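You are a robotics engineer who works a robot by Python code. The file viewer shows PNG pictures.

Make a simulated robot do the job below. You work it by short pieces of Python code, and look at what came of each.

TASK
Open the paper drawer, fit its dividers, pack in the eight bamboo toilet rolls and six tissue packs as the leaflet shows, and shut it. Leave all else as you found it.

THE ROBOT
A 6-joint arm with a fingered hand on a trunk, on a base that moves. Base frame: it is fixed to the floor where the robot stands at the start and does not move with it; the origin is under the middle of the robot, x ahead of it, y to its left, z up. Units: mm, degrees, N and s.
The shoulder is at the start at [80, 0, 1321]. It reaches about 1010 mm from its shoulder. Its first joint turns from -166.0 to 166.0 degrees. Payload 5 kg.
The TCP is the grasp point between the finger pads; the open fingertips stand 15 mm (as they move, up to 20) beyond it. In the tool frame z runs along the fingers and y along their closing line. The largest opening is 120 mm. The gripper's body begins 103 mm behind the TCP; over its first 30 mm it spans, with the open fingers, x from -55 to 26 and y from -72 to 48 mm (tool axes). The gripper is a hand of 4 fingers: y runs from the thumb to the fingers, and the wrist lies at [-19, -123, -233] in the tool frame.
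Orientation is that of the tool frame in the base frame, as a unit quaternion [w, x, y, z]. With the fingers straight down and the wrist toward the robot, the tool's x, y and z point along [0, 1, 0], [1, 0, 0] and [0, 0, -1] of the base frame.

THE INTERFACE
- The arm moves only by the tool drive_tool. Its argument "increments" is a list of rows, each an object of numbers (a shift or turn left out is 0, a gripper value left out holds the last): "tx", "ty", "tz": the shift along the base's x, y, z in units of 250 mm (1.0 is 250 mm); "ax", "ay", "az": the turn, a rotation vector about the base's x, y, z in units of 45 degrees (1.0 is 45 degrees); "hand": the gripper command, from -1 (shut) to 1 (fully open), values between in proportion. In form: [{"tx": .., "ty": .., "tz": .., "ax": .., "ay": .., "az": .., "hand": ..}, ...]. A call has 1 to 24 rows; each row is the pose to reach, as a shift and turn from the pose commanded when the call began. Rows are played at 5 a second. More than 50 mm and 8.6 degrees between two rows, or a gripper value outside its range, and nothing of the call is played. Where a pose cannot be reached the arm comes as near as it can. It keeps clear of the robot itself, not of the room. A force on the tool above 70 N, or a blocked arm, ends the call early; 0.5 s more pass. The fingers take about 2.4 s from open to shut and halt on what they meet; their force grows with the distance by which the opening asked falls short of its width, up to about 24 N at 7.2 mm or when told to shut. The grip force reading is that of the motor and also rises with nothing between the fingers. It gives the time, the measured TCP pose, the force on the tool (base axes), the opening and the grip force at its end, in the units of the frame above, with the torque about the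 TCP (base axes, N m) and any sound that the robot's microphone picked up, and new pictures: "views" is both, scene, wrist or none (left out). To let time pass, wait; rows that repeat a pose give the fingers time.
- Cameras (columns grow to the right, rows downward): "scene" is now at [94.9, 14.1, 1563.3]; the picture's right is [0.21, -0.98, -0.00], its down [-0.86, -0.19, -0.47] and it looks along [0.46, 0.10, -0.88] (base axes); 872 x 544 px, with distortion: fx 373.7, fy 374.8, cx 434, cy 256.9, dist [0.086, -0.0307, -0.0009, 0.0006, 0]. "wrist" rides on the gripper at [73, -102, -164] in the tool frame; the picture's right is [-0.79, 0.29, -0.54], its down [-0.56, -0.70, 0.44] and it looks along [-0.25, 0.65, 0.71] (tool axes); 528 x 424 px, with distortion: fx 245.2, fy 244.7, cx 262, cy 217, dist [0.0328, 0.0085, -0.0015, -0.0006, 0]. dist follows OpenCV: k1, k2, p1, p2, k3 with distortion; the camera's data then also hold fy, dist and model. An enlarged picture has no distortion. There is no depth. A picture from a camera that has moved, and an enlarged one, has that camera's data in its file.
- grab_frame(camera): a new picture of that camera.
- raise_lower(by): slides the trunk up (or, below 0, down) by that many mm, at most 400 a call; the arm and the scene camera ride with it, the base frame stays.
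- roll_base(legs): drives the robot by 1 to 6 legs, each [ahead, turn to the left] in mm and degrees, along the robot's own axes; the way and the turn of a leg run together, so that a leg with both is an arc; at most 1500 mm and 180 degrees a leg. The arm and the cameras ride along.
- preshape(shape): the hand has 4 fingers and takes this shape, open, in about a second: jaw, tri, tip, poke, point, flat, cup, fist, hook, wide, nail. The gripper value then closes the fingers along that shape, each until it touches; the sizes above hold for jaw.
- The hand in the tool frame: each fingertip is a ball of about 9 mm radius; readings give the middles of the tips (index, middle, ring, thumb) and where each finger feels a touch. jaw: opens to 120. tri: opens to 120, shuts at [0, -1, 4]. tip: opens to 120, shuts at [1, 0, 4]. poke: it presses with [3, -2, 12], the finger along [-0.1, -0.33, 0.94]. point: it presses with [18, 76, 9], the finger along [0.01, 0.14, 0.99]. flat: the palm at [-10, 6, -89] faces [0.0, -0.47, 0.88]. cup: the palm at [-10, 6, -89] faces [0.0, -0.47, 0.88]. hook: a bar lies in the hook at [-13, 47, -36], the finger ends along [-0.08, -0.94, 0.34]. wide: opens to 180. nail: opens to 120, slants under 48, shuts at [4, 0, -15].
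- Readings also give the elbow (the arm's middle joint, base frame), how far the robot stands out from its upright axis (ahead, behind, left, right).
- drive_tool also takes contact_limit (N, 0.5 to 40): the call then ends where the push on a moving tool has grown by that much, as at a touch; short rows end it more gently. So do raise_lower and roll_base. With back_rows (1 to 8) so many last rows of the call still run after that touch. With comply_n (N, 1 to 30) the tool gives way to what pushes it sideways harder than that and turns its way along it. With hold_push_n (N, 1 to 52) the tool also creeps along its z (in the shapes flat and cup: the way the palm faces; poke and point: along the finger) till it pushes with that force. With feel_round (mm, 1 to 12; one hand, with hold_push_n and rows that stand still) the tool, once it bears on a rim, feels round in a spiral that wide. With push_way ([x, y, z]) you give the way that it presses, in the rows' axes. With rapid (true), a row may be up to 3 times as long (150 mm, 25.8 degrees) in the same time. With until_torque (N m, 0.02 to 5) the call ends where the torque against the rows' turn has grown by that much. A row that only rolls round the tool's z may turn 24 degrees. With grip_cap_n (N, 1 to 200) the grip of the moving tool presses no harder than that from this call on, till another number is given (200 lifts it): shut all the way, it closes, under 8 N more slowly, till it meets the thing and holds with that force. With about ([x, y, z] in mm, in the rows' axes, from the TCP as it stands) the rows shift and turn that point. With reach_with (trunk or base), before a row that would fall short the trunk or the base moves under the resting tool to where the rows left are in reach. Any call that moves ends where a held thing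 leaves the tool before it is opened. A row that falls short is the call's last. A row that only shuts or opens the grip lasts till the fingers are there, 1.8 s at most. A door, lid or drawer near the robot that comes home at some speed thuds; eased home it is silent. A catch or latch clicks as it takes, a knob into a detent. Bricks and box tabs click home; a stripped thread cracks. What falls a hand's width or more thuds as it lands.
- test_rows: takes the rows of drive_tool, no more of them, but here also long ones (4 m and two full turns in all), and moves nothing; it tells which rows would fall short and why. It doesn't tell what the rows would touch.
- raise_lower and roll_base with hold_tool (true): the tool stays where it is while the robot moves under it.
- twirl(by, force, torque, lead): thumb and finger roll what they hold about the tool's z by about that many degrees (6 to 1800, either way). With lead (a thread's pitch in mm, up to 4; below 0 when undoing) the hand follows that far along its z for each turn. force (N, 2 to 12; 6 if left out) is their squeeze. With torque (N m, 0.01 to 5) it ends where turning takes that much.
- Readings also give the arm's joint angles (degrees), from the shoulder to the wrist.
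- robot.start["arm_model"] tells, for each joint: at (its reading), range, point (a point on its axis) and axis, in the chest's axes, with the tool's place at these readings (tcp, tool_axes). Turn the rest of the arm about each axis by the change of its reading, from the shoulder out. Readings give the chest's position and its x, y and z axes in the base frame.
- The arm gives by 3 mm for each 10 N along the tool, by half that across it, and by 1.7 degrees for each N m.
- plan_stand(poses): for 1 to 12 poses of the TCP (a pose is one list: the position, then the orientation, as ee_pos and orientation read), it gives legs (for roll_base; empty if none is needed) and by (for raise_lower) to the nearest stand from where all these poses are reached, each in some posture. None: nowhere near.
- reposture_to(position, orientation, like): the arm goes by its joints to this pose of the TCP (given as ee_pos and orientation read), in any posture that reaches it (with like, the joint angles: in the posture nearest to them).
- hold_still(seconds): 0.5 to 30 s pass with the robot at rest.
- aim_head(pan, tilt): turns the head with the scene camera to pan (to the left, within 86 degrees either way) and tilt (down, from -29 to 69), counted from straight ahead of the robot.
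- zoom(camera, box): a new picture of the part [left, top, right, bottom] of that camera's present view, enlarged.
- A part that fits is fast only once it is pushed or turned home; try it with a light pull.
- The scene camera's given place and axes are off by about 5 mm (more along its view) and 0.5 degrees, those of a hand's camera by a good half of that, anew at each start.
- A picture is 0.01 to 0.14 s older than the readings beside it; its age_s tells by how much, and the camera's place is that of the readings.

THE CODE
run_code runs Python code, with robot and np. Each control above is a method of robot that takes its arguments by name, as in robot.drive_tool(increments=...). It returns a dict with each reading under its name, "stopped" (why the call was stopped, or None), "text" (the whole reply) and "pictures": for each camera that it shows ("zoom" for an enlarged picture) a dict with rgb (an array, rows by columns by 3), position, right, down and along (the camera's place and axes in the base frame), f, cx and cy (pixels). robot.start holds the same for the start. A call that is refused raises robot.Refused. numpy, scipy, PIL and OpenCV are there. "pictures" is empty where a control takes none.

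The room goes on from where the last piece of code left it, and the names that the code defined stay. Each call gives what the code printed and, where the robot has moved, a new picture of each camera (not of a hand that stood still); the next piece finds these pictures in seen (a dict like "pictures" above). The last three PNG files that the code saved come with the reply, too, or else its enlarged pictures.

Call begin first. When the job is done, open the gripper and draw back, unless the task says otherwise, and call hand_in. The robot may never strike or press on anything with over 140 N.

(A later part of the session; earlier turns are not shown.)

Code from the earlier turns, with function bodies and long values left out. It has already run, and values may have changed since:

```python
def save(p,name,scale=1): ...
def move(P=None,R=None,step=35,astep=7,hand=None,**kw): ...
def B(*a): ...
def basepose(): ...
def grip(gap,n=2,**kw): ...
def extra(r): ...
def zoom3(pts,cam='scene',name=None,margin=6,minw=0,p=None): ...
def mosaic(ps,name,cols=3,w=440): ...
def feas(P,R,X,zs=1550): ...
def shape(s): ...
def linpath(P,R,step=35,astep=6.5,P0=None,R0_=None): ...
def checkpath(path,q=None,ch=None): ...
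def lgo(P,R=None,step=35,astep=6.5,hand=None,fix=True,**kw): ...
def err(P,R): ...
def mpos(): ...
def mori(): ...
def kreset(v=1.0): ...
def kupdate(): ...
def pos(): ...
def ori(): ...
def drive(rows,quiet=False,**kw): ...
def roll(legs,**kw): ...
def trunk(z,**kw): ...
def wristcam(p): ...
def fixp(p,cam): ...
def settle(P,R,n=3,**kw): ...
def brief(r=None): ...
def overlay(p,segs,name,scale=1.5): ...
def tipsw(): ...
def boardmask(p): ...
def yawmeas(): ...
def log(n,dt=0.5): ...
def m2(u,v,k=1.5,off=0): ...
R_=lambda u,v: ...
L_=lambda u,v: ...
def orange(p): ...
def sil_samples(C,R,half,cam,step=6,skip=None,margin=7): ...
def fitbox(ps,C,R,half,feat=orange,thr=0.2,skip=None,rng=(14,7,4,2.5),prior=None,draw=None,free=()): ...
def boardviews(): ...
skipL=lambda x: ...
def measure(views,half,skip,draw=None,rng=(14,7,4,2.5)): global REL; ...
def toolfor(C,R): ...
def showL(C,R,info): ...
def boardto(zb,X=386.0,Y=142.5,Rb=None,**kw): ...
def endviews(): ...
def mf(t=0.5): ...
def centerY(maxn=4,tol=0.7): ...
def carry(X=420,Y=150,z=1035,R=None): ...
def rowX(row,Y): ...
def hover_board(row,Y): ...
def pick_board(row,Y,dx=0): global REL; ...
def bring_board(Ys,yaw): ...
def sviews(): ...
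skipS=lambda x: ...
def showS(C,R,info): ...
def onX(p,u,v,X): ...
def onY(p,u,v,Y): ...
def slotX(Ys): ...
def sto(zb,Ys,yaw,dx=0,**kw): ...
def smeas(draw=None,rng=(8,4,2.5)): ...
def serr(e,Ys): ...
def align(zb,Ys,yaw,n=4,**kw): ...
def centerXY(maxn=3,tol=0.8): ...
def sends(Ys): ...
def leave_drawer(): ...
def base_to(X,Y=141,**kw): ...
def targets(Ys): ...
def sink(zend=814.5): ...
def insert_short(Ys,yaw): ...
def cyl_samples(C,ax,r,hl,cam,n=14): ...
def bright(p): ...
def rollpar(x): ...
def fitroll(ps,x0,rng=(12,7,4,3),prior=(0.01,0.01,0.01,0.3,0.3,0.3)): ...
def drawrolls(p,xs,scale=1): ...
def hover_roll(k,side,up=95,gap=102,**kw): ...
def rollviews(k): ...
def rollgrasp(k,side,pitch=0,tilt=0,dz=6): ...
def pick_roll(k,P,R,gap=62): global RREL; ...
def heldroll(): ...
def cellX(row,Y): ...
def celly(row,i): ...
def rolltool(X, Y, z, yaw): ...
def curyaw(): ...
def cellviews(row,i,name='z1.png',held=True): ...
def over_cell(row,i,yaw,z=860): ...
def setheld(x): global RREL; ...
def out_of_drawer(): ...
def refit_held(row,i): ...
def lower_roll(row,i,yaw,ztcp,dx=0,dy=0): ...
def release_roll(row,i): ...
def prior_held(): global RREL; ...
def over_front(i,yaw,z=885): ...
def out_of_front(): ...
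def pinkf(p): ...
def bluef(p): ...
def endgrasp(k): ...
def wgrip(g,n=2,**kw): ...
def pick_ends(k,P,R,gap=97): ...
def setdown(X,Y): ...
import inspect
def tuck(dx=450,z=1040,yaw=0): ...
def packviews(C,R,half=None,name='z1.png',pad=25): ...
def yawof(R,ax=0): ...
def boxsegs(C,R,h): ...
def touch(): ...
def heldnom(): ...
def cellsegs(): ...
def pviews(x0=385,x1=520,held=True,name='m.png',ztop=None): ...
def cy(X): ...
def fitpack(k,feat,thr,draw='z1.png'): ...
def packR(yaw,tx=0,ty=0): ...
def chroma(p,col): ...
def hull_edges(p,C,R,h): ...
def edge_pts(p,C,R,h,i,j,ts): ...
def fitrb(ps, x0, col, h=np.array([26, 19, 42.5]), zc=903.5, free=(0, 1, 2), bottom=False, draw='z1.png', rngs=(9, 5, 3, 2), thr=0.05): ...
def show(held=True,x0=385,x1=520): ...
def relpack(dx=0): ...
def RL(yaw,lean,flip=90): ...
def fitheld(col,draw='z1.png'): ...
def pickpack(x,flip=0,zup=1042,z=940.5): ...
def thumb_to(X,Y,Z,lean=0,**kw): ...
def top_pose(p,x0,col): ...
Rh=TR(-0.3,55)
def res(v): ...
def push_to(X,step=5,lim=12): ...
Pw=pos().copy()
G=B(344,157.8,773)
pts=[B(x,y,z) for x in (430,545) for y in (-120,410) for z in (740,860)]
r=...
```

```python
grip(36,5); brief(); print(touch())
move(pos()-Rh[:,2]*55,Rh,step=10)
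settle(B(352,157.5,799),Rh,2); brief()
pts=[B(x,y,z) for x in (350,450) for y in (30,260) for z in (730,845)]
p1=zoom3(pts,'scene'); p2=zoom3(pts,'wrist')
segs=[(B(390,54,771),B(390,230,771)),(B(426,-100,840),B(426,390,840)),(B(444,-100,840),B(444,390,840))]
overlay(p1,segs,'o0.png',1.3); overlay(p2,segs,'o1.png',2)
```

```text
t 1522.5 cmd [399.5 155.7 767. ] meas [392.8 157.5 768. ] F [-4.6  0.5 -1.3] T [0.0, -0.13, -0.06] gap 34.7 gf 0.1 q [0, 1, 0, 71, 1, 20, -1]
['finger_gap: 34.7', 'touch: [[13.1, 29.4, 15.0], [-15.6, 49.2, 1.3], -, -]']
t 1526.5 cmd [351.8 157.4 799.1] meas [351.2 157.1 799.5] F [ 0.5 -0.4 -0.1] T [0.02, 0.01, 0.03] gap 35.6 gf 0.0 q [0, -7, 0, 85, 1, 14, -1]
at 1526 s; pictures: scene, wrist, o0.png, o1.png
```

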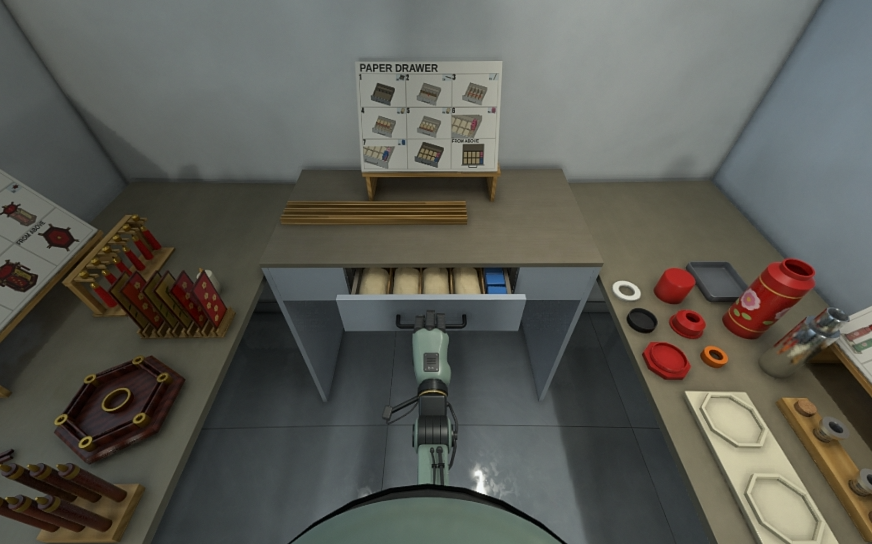

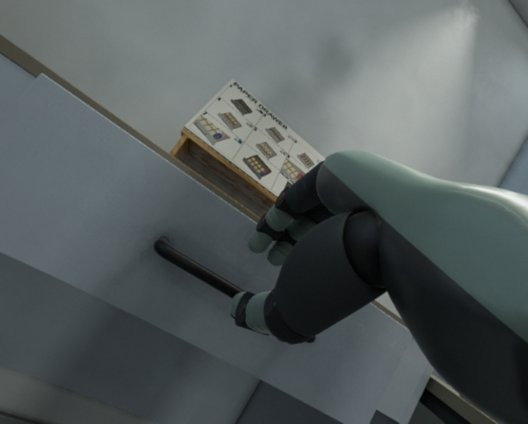

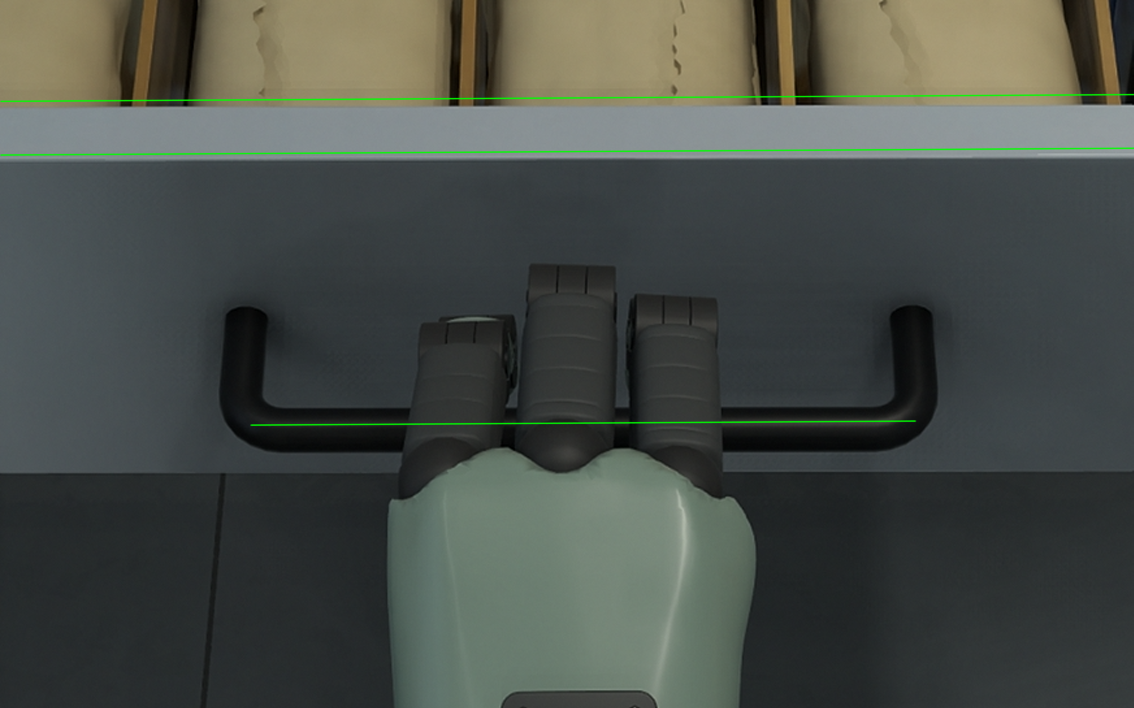

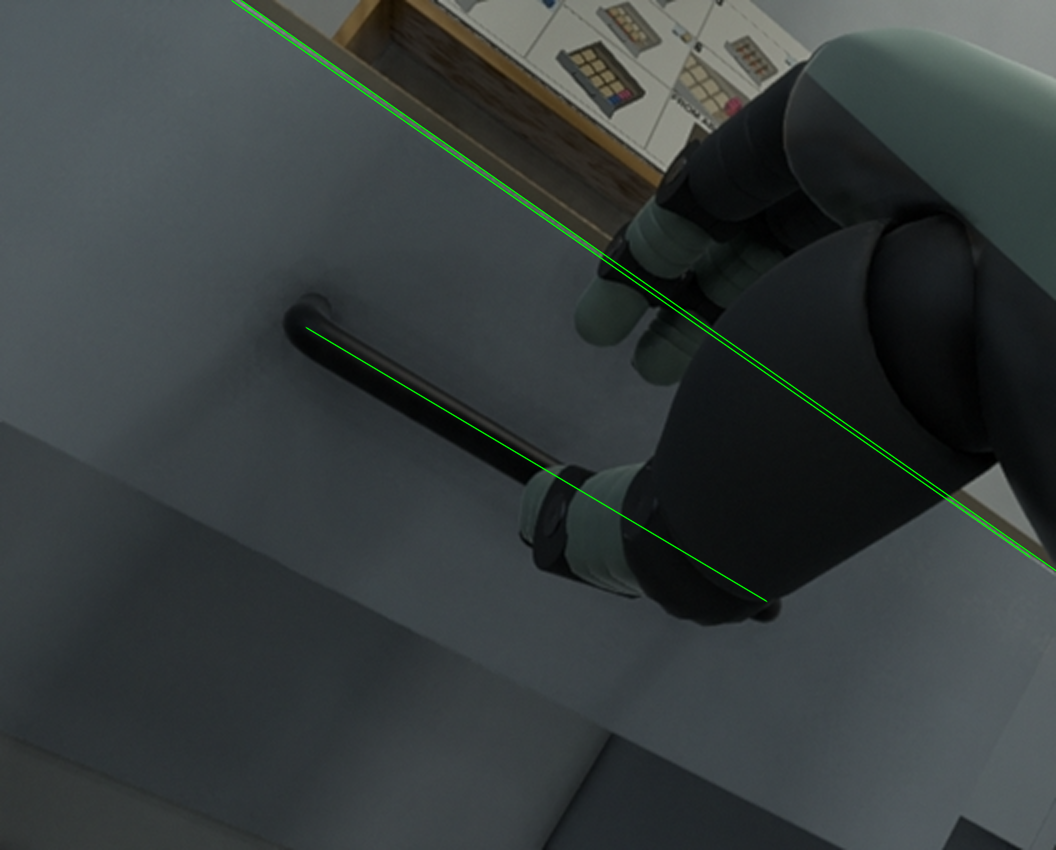

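```python
G=B(383.5,157.5,773.7)
r=move(G,Rh,step=6,contact_limit=3); print(r['stopped']); brief()
r=grip(0,5,grip_cap_n=18); brief(); print(touch(),mf(0.5))
r=push_to(396,step=2.5); print(r['stopped']); brief(); print(touch())
if not r['stopped']:
    r=push_to(440,step=4); print(r['stopped']); brief(); print(touch())
if not r['stopped']:
    r=push_to(472,step=3,lim=8); print(r['stopped']); brief(); print(touch(),extra(r))
pts=[B(x,y,z) for x in (460,545) for y in (-120,410) for z in (740,860)]
save(zoom3(pts,'scene'),'z2.png')
```

```text
None
t 1528.6 cmd [383.3 157.7 773.6] meas [382.5 158.6 773.4] F [-0.1 -0.1 -1. ] T [0.01, -0.03, 0.02] gap 35.6 gf 0.0 q [0, -1, 0, 74, 1, 18, -1]
t 1530.5 cmd [383.3 157.7 773.6] meas [381.4 158.5 773.9] F [-1.  -0.1  2. ] T [-0.13, -0.0, 0.08] gap 3.1 gf 18.1 q [0, -1, 0, 75, 0, 18, -1]
['finger_gap: 3.1', 'touch: [[6.9, 5.5, 5.9], [-14.8, 5.1, 6.3], [-36.2, 4.3, 3.4], [0.8, -6.6, 5.8]]'] [-1.4  0.6  1.9]
None
t 1532.6 cmd [396.  157.5 773.8] meas [393.3 159.2 774.7] F [-5.1  2.5  2.5] T [-0.17, 0.0, 0.1] gap 3.0 gf 18.0 q [-1, 1, 0, 73, 2, 18, -2]
['finger_gap: 3.0', 'touch: [[7.1, 5.1, 5.7], [-14.5, 5.3, 6.8], [-35.7, 4.5, 3.1], [0.1, -7.2, 6.0]]']
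None
t 1535.4 cmd [440.  157.3 773.8] meas [439.3 158.1 774.7] F [-4.5  1.6  3.1] T [-0.11, -0.01, 0.0] gap 3.1 gf 18.0 q [0, 8, 0, 64, 2, 20, -2]
['finger_gap: 3.1', 'touch: [[7.3, 5.0, 5.1], [-15.4, 5.1, 7.2], [-36.3, 4.4, 3.6], [-0.4, -6.3, 5.9]]']
None
t 1538.0 cmd [472.  157.2 773.8] meas [470.4 158.4 774.2] F [-4.7  2.7  2.9] T [-0.15, 0.01, 0.04] gap 3.1 gf 18.2 q [0, 13, 0, 57, 2, 22, -2]
['finger_gap: 3.1', 'touch: [[7.2, 5.3, 5.9], [-15.3, 4.6, 7.5], [-36.0, 2.8, 5.1], [-0.3, -7.2, 5.0]]'] []
at 1538 s; pictures: scene, wrist, z2.png
```

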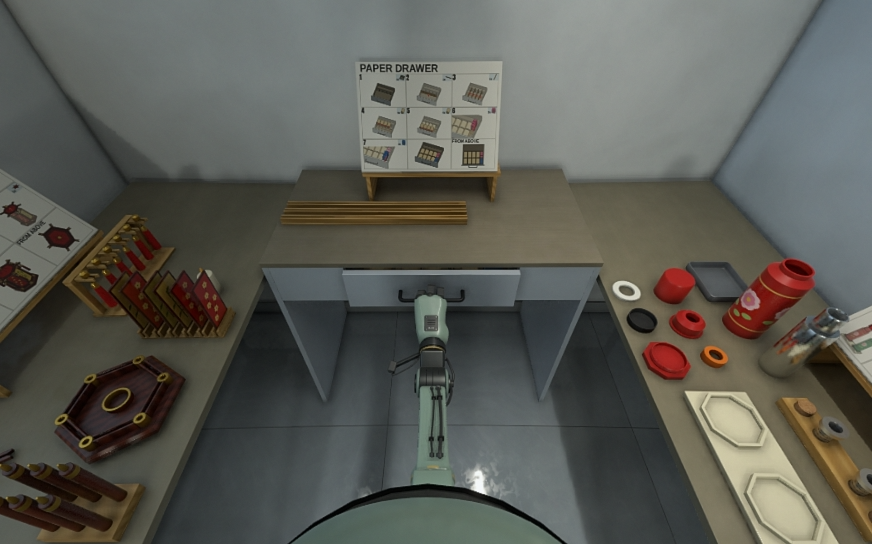

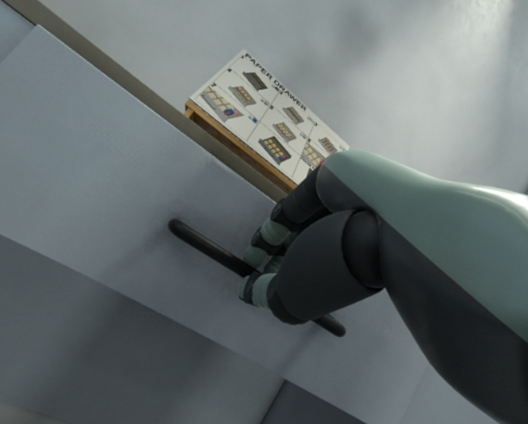

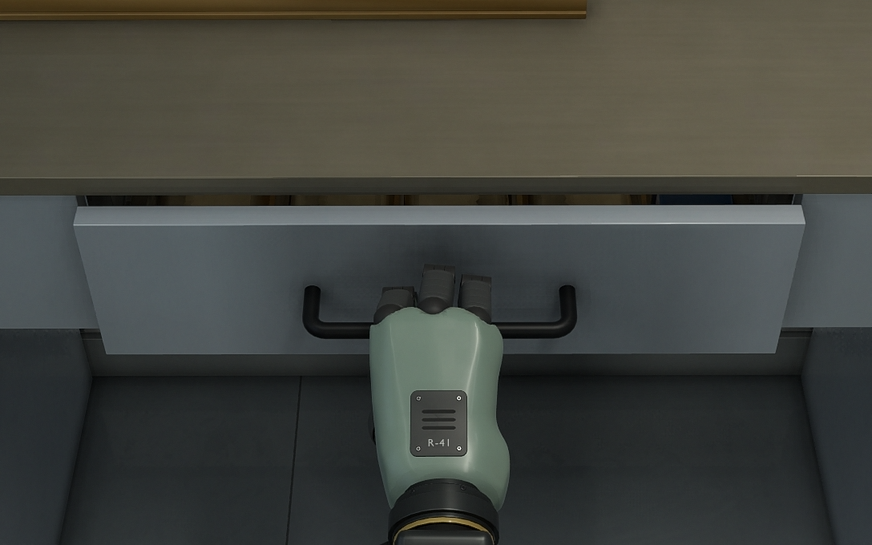

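```python
r=push_to(506,step=1.5,lim=4.5); print(r['stopped']); brief(); print(touch(),extra(r),mf(0.5))
save(zoom3(pts,'scene'),'z2.png')
```

```text
>> stopped in row 13: the force on the tool changed by as much as was ask ['heard: click']
stopped in row 13: the force on the tool changed by as much as was asked; the commanded pose now lies on the row's line, as far along as the tool got
t 1541.1 cmd [487.8 157.5 778.4] meas [487.8 157.5 778.4] F [-1.6 -0.1  3.5] T [-0.06, -0.05, -0.02] gap 4.2 gf 5.0 q [0, 16, 0, 53, 2, 23, -1]
['finger_gap: 4.2', 'touch: [-, [-16.8, 5.1, 13.0], -, [0.3, 0.3, 6.8]]'] ['heard: click', "stopped in row 13: the force on the tool changed by as much as was asked; the commanded pose now lies on the row's line, as far along as the tool got"] [-3.   0.2  4.4]
at 1542 s; pictures: scene, wrist, z2.png
```

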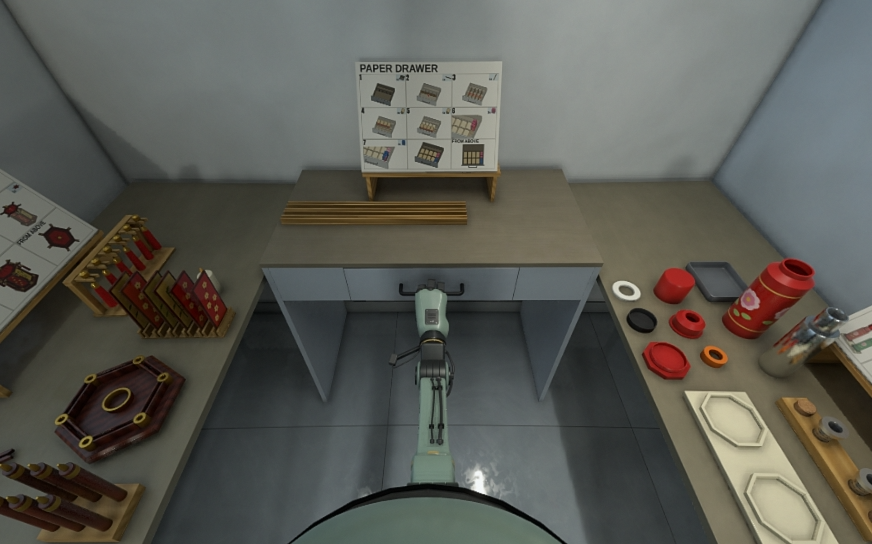

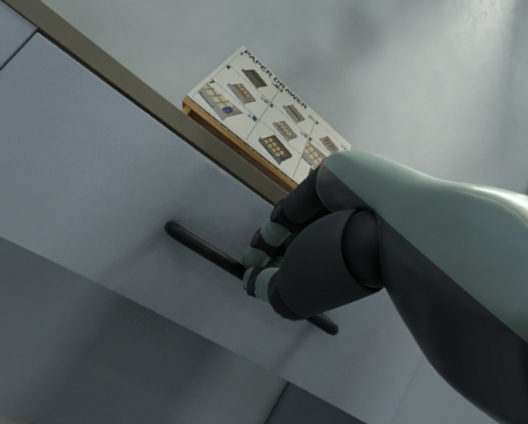

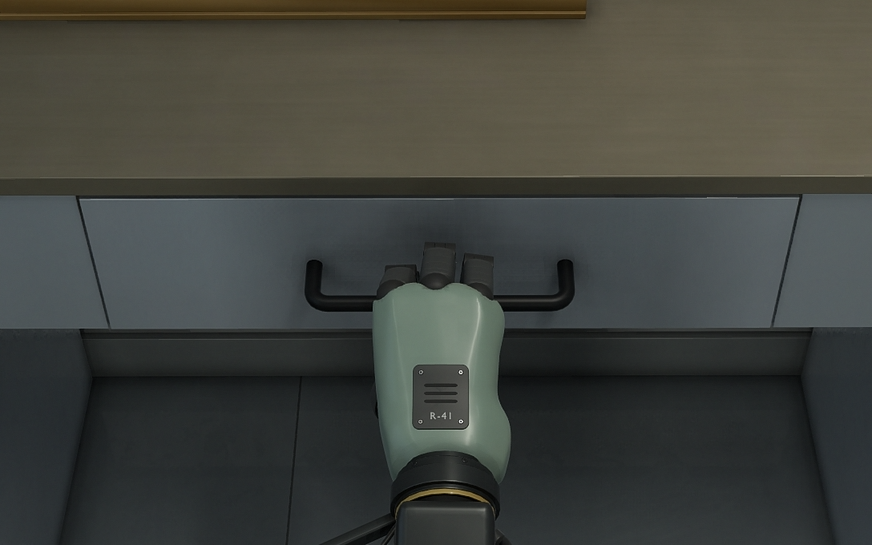

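```python
r=grip(30,4); brief(); print(touch(),extra(r))
r=move(pos()-Rh[:,2]*50,Rh,step=8); print(extra(r))
r=move(B(380,157,830),Rh,step=20)
r=grip(120,8,grip_cap_n=200); brief(); print(touch(),extra(r))
a=zoom3([B(x,y,z) for x in (520,545) for y in (-150,-60) for z in (700,865)],'scene')
b=zoom3([B(x,y,z) for x in (520,545) for y in (350,440) for z in (700,865)],'scene')
mosaic([b,a],'m.png',2,760)
save(zoom3([B(x,y,z) for x in (480,545) for y in (150,460) for z in (700,865)],'wrist'),'z1.png')
```

```text
t 1544.0 cmd [487.8 157.5 778.4] meas [488.4 157.2 778. ] F [ 0.6 -0.4 -0.5] T [-0.01, -0.0, 0.02] gap 29.4 gf 0.1 q [0, 16, 0, 54, 2, 23, -1]
['finger_gap: 29.4'] []
  [kf jump] [-0.2  0.5 -5. ] [0.1 0.3 0.3]
[]
t 1553.6 cmd [380.8 156.4 830.2] meas [381.7 155.7 830.1] F [-0.4  0.1  0.2] T [0.01, 0.02, 0.01] gap 113.7 gf 0.1 q [0, -4, 0, 88, 4, 8, -4]
['finger_gap: 113.7'] []
at 1557 s; pictures: scene, wrist, m.png, z1.png
```

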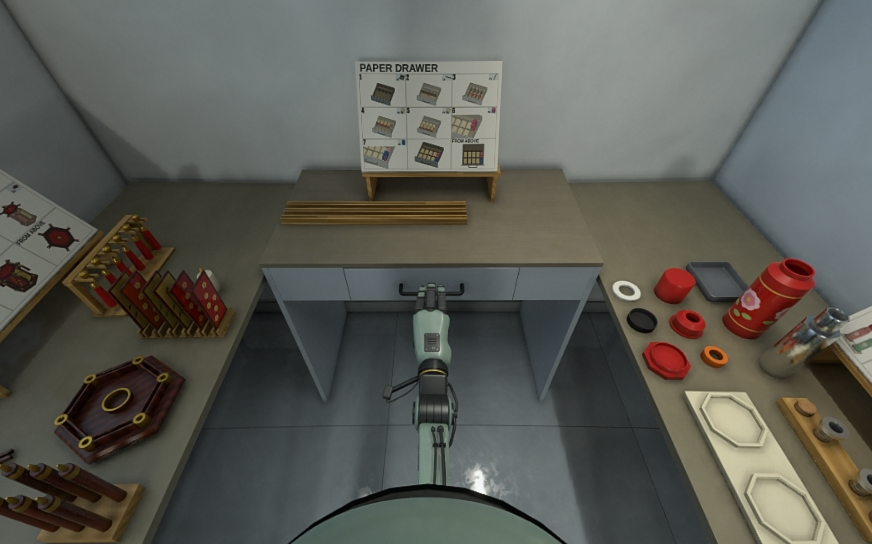

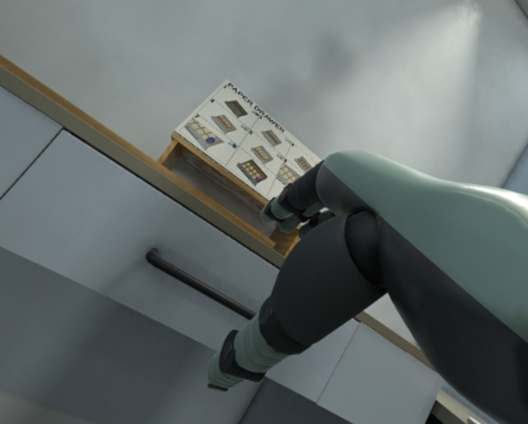

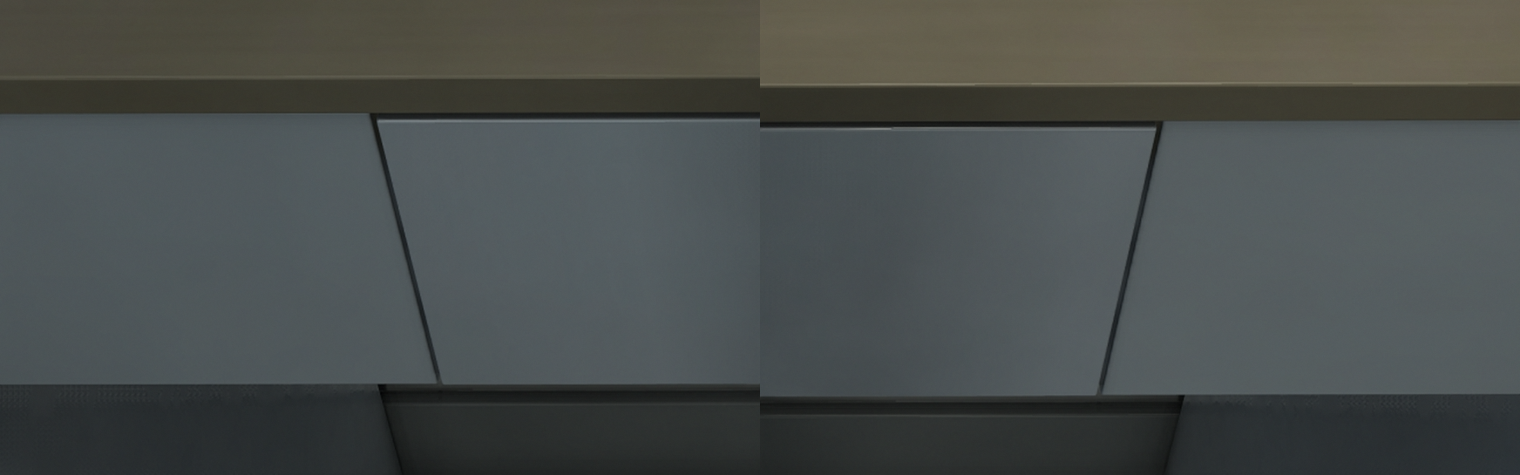

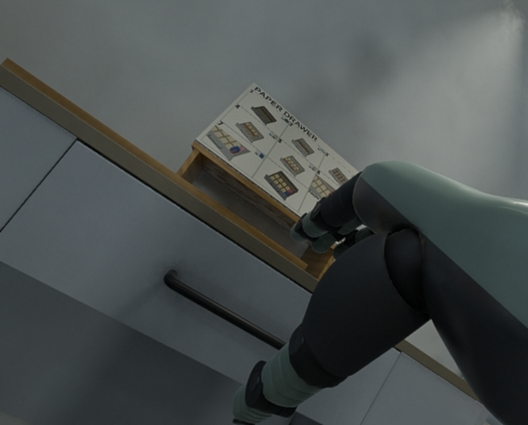

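```python
r=roll([[-150,0]]); print(r['stopped'],extra(r))
r=robot.hold_still(seconds=2); print([l for l in r['text'].split('\n') if 'heard' in l])
from PIL import Image
Image.fromarray(np.asarray(robot.start['pictures']['scene']['rgb']).astype(np.uint8)).save('start.png')
```

```text
None []
[]
at 1564 s; pictures: scene, wrist, start.png
```

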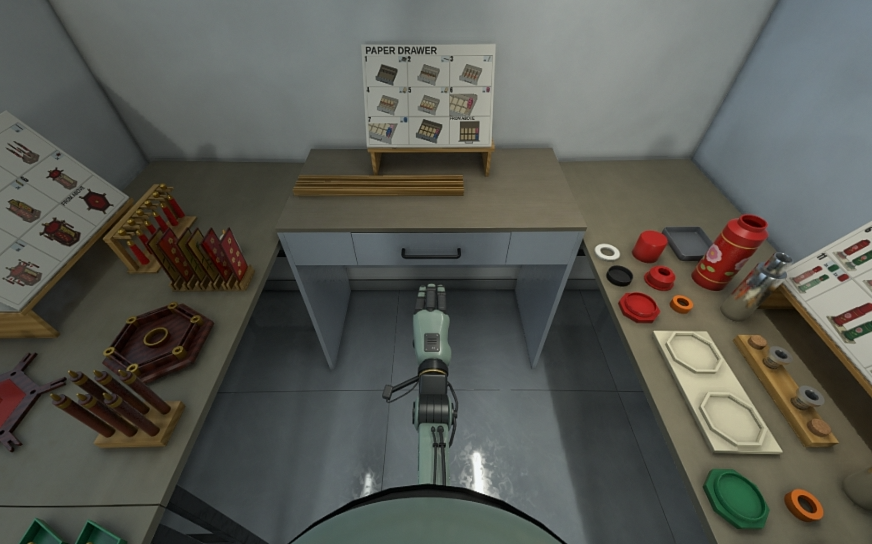

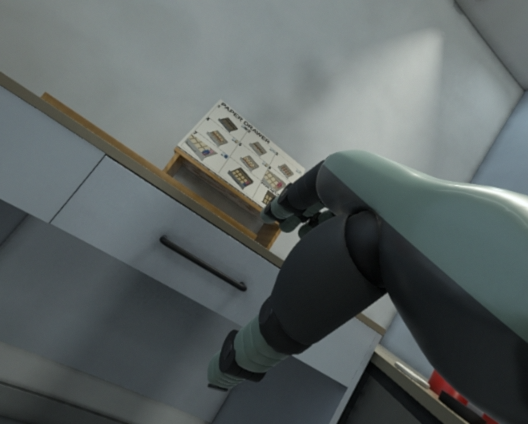

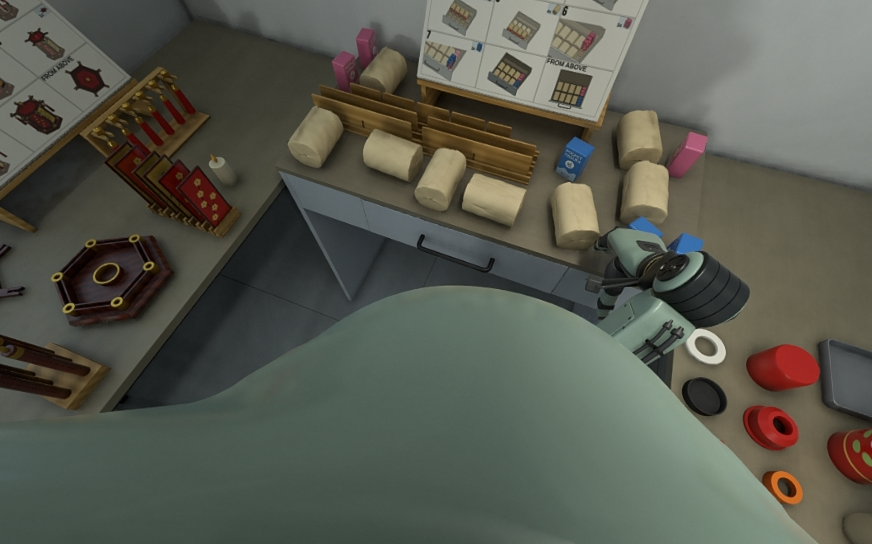

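Request:
hand_in()

```text
Handed in.
```

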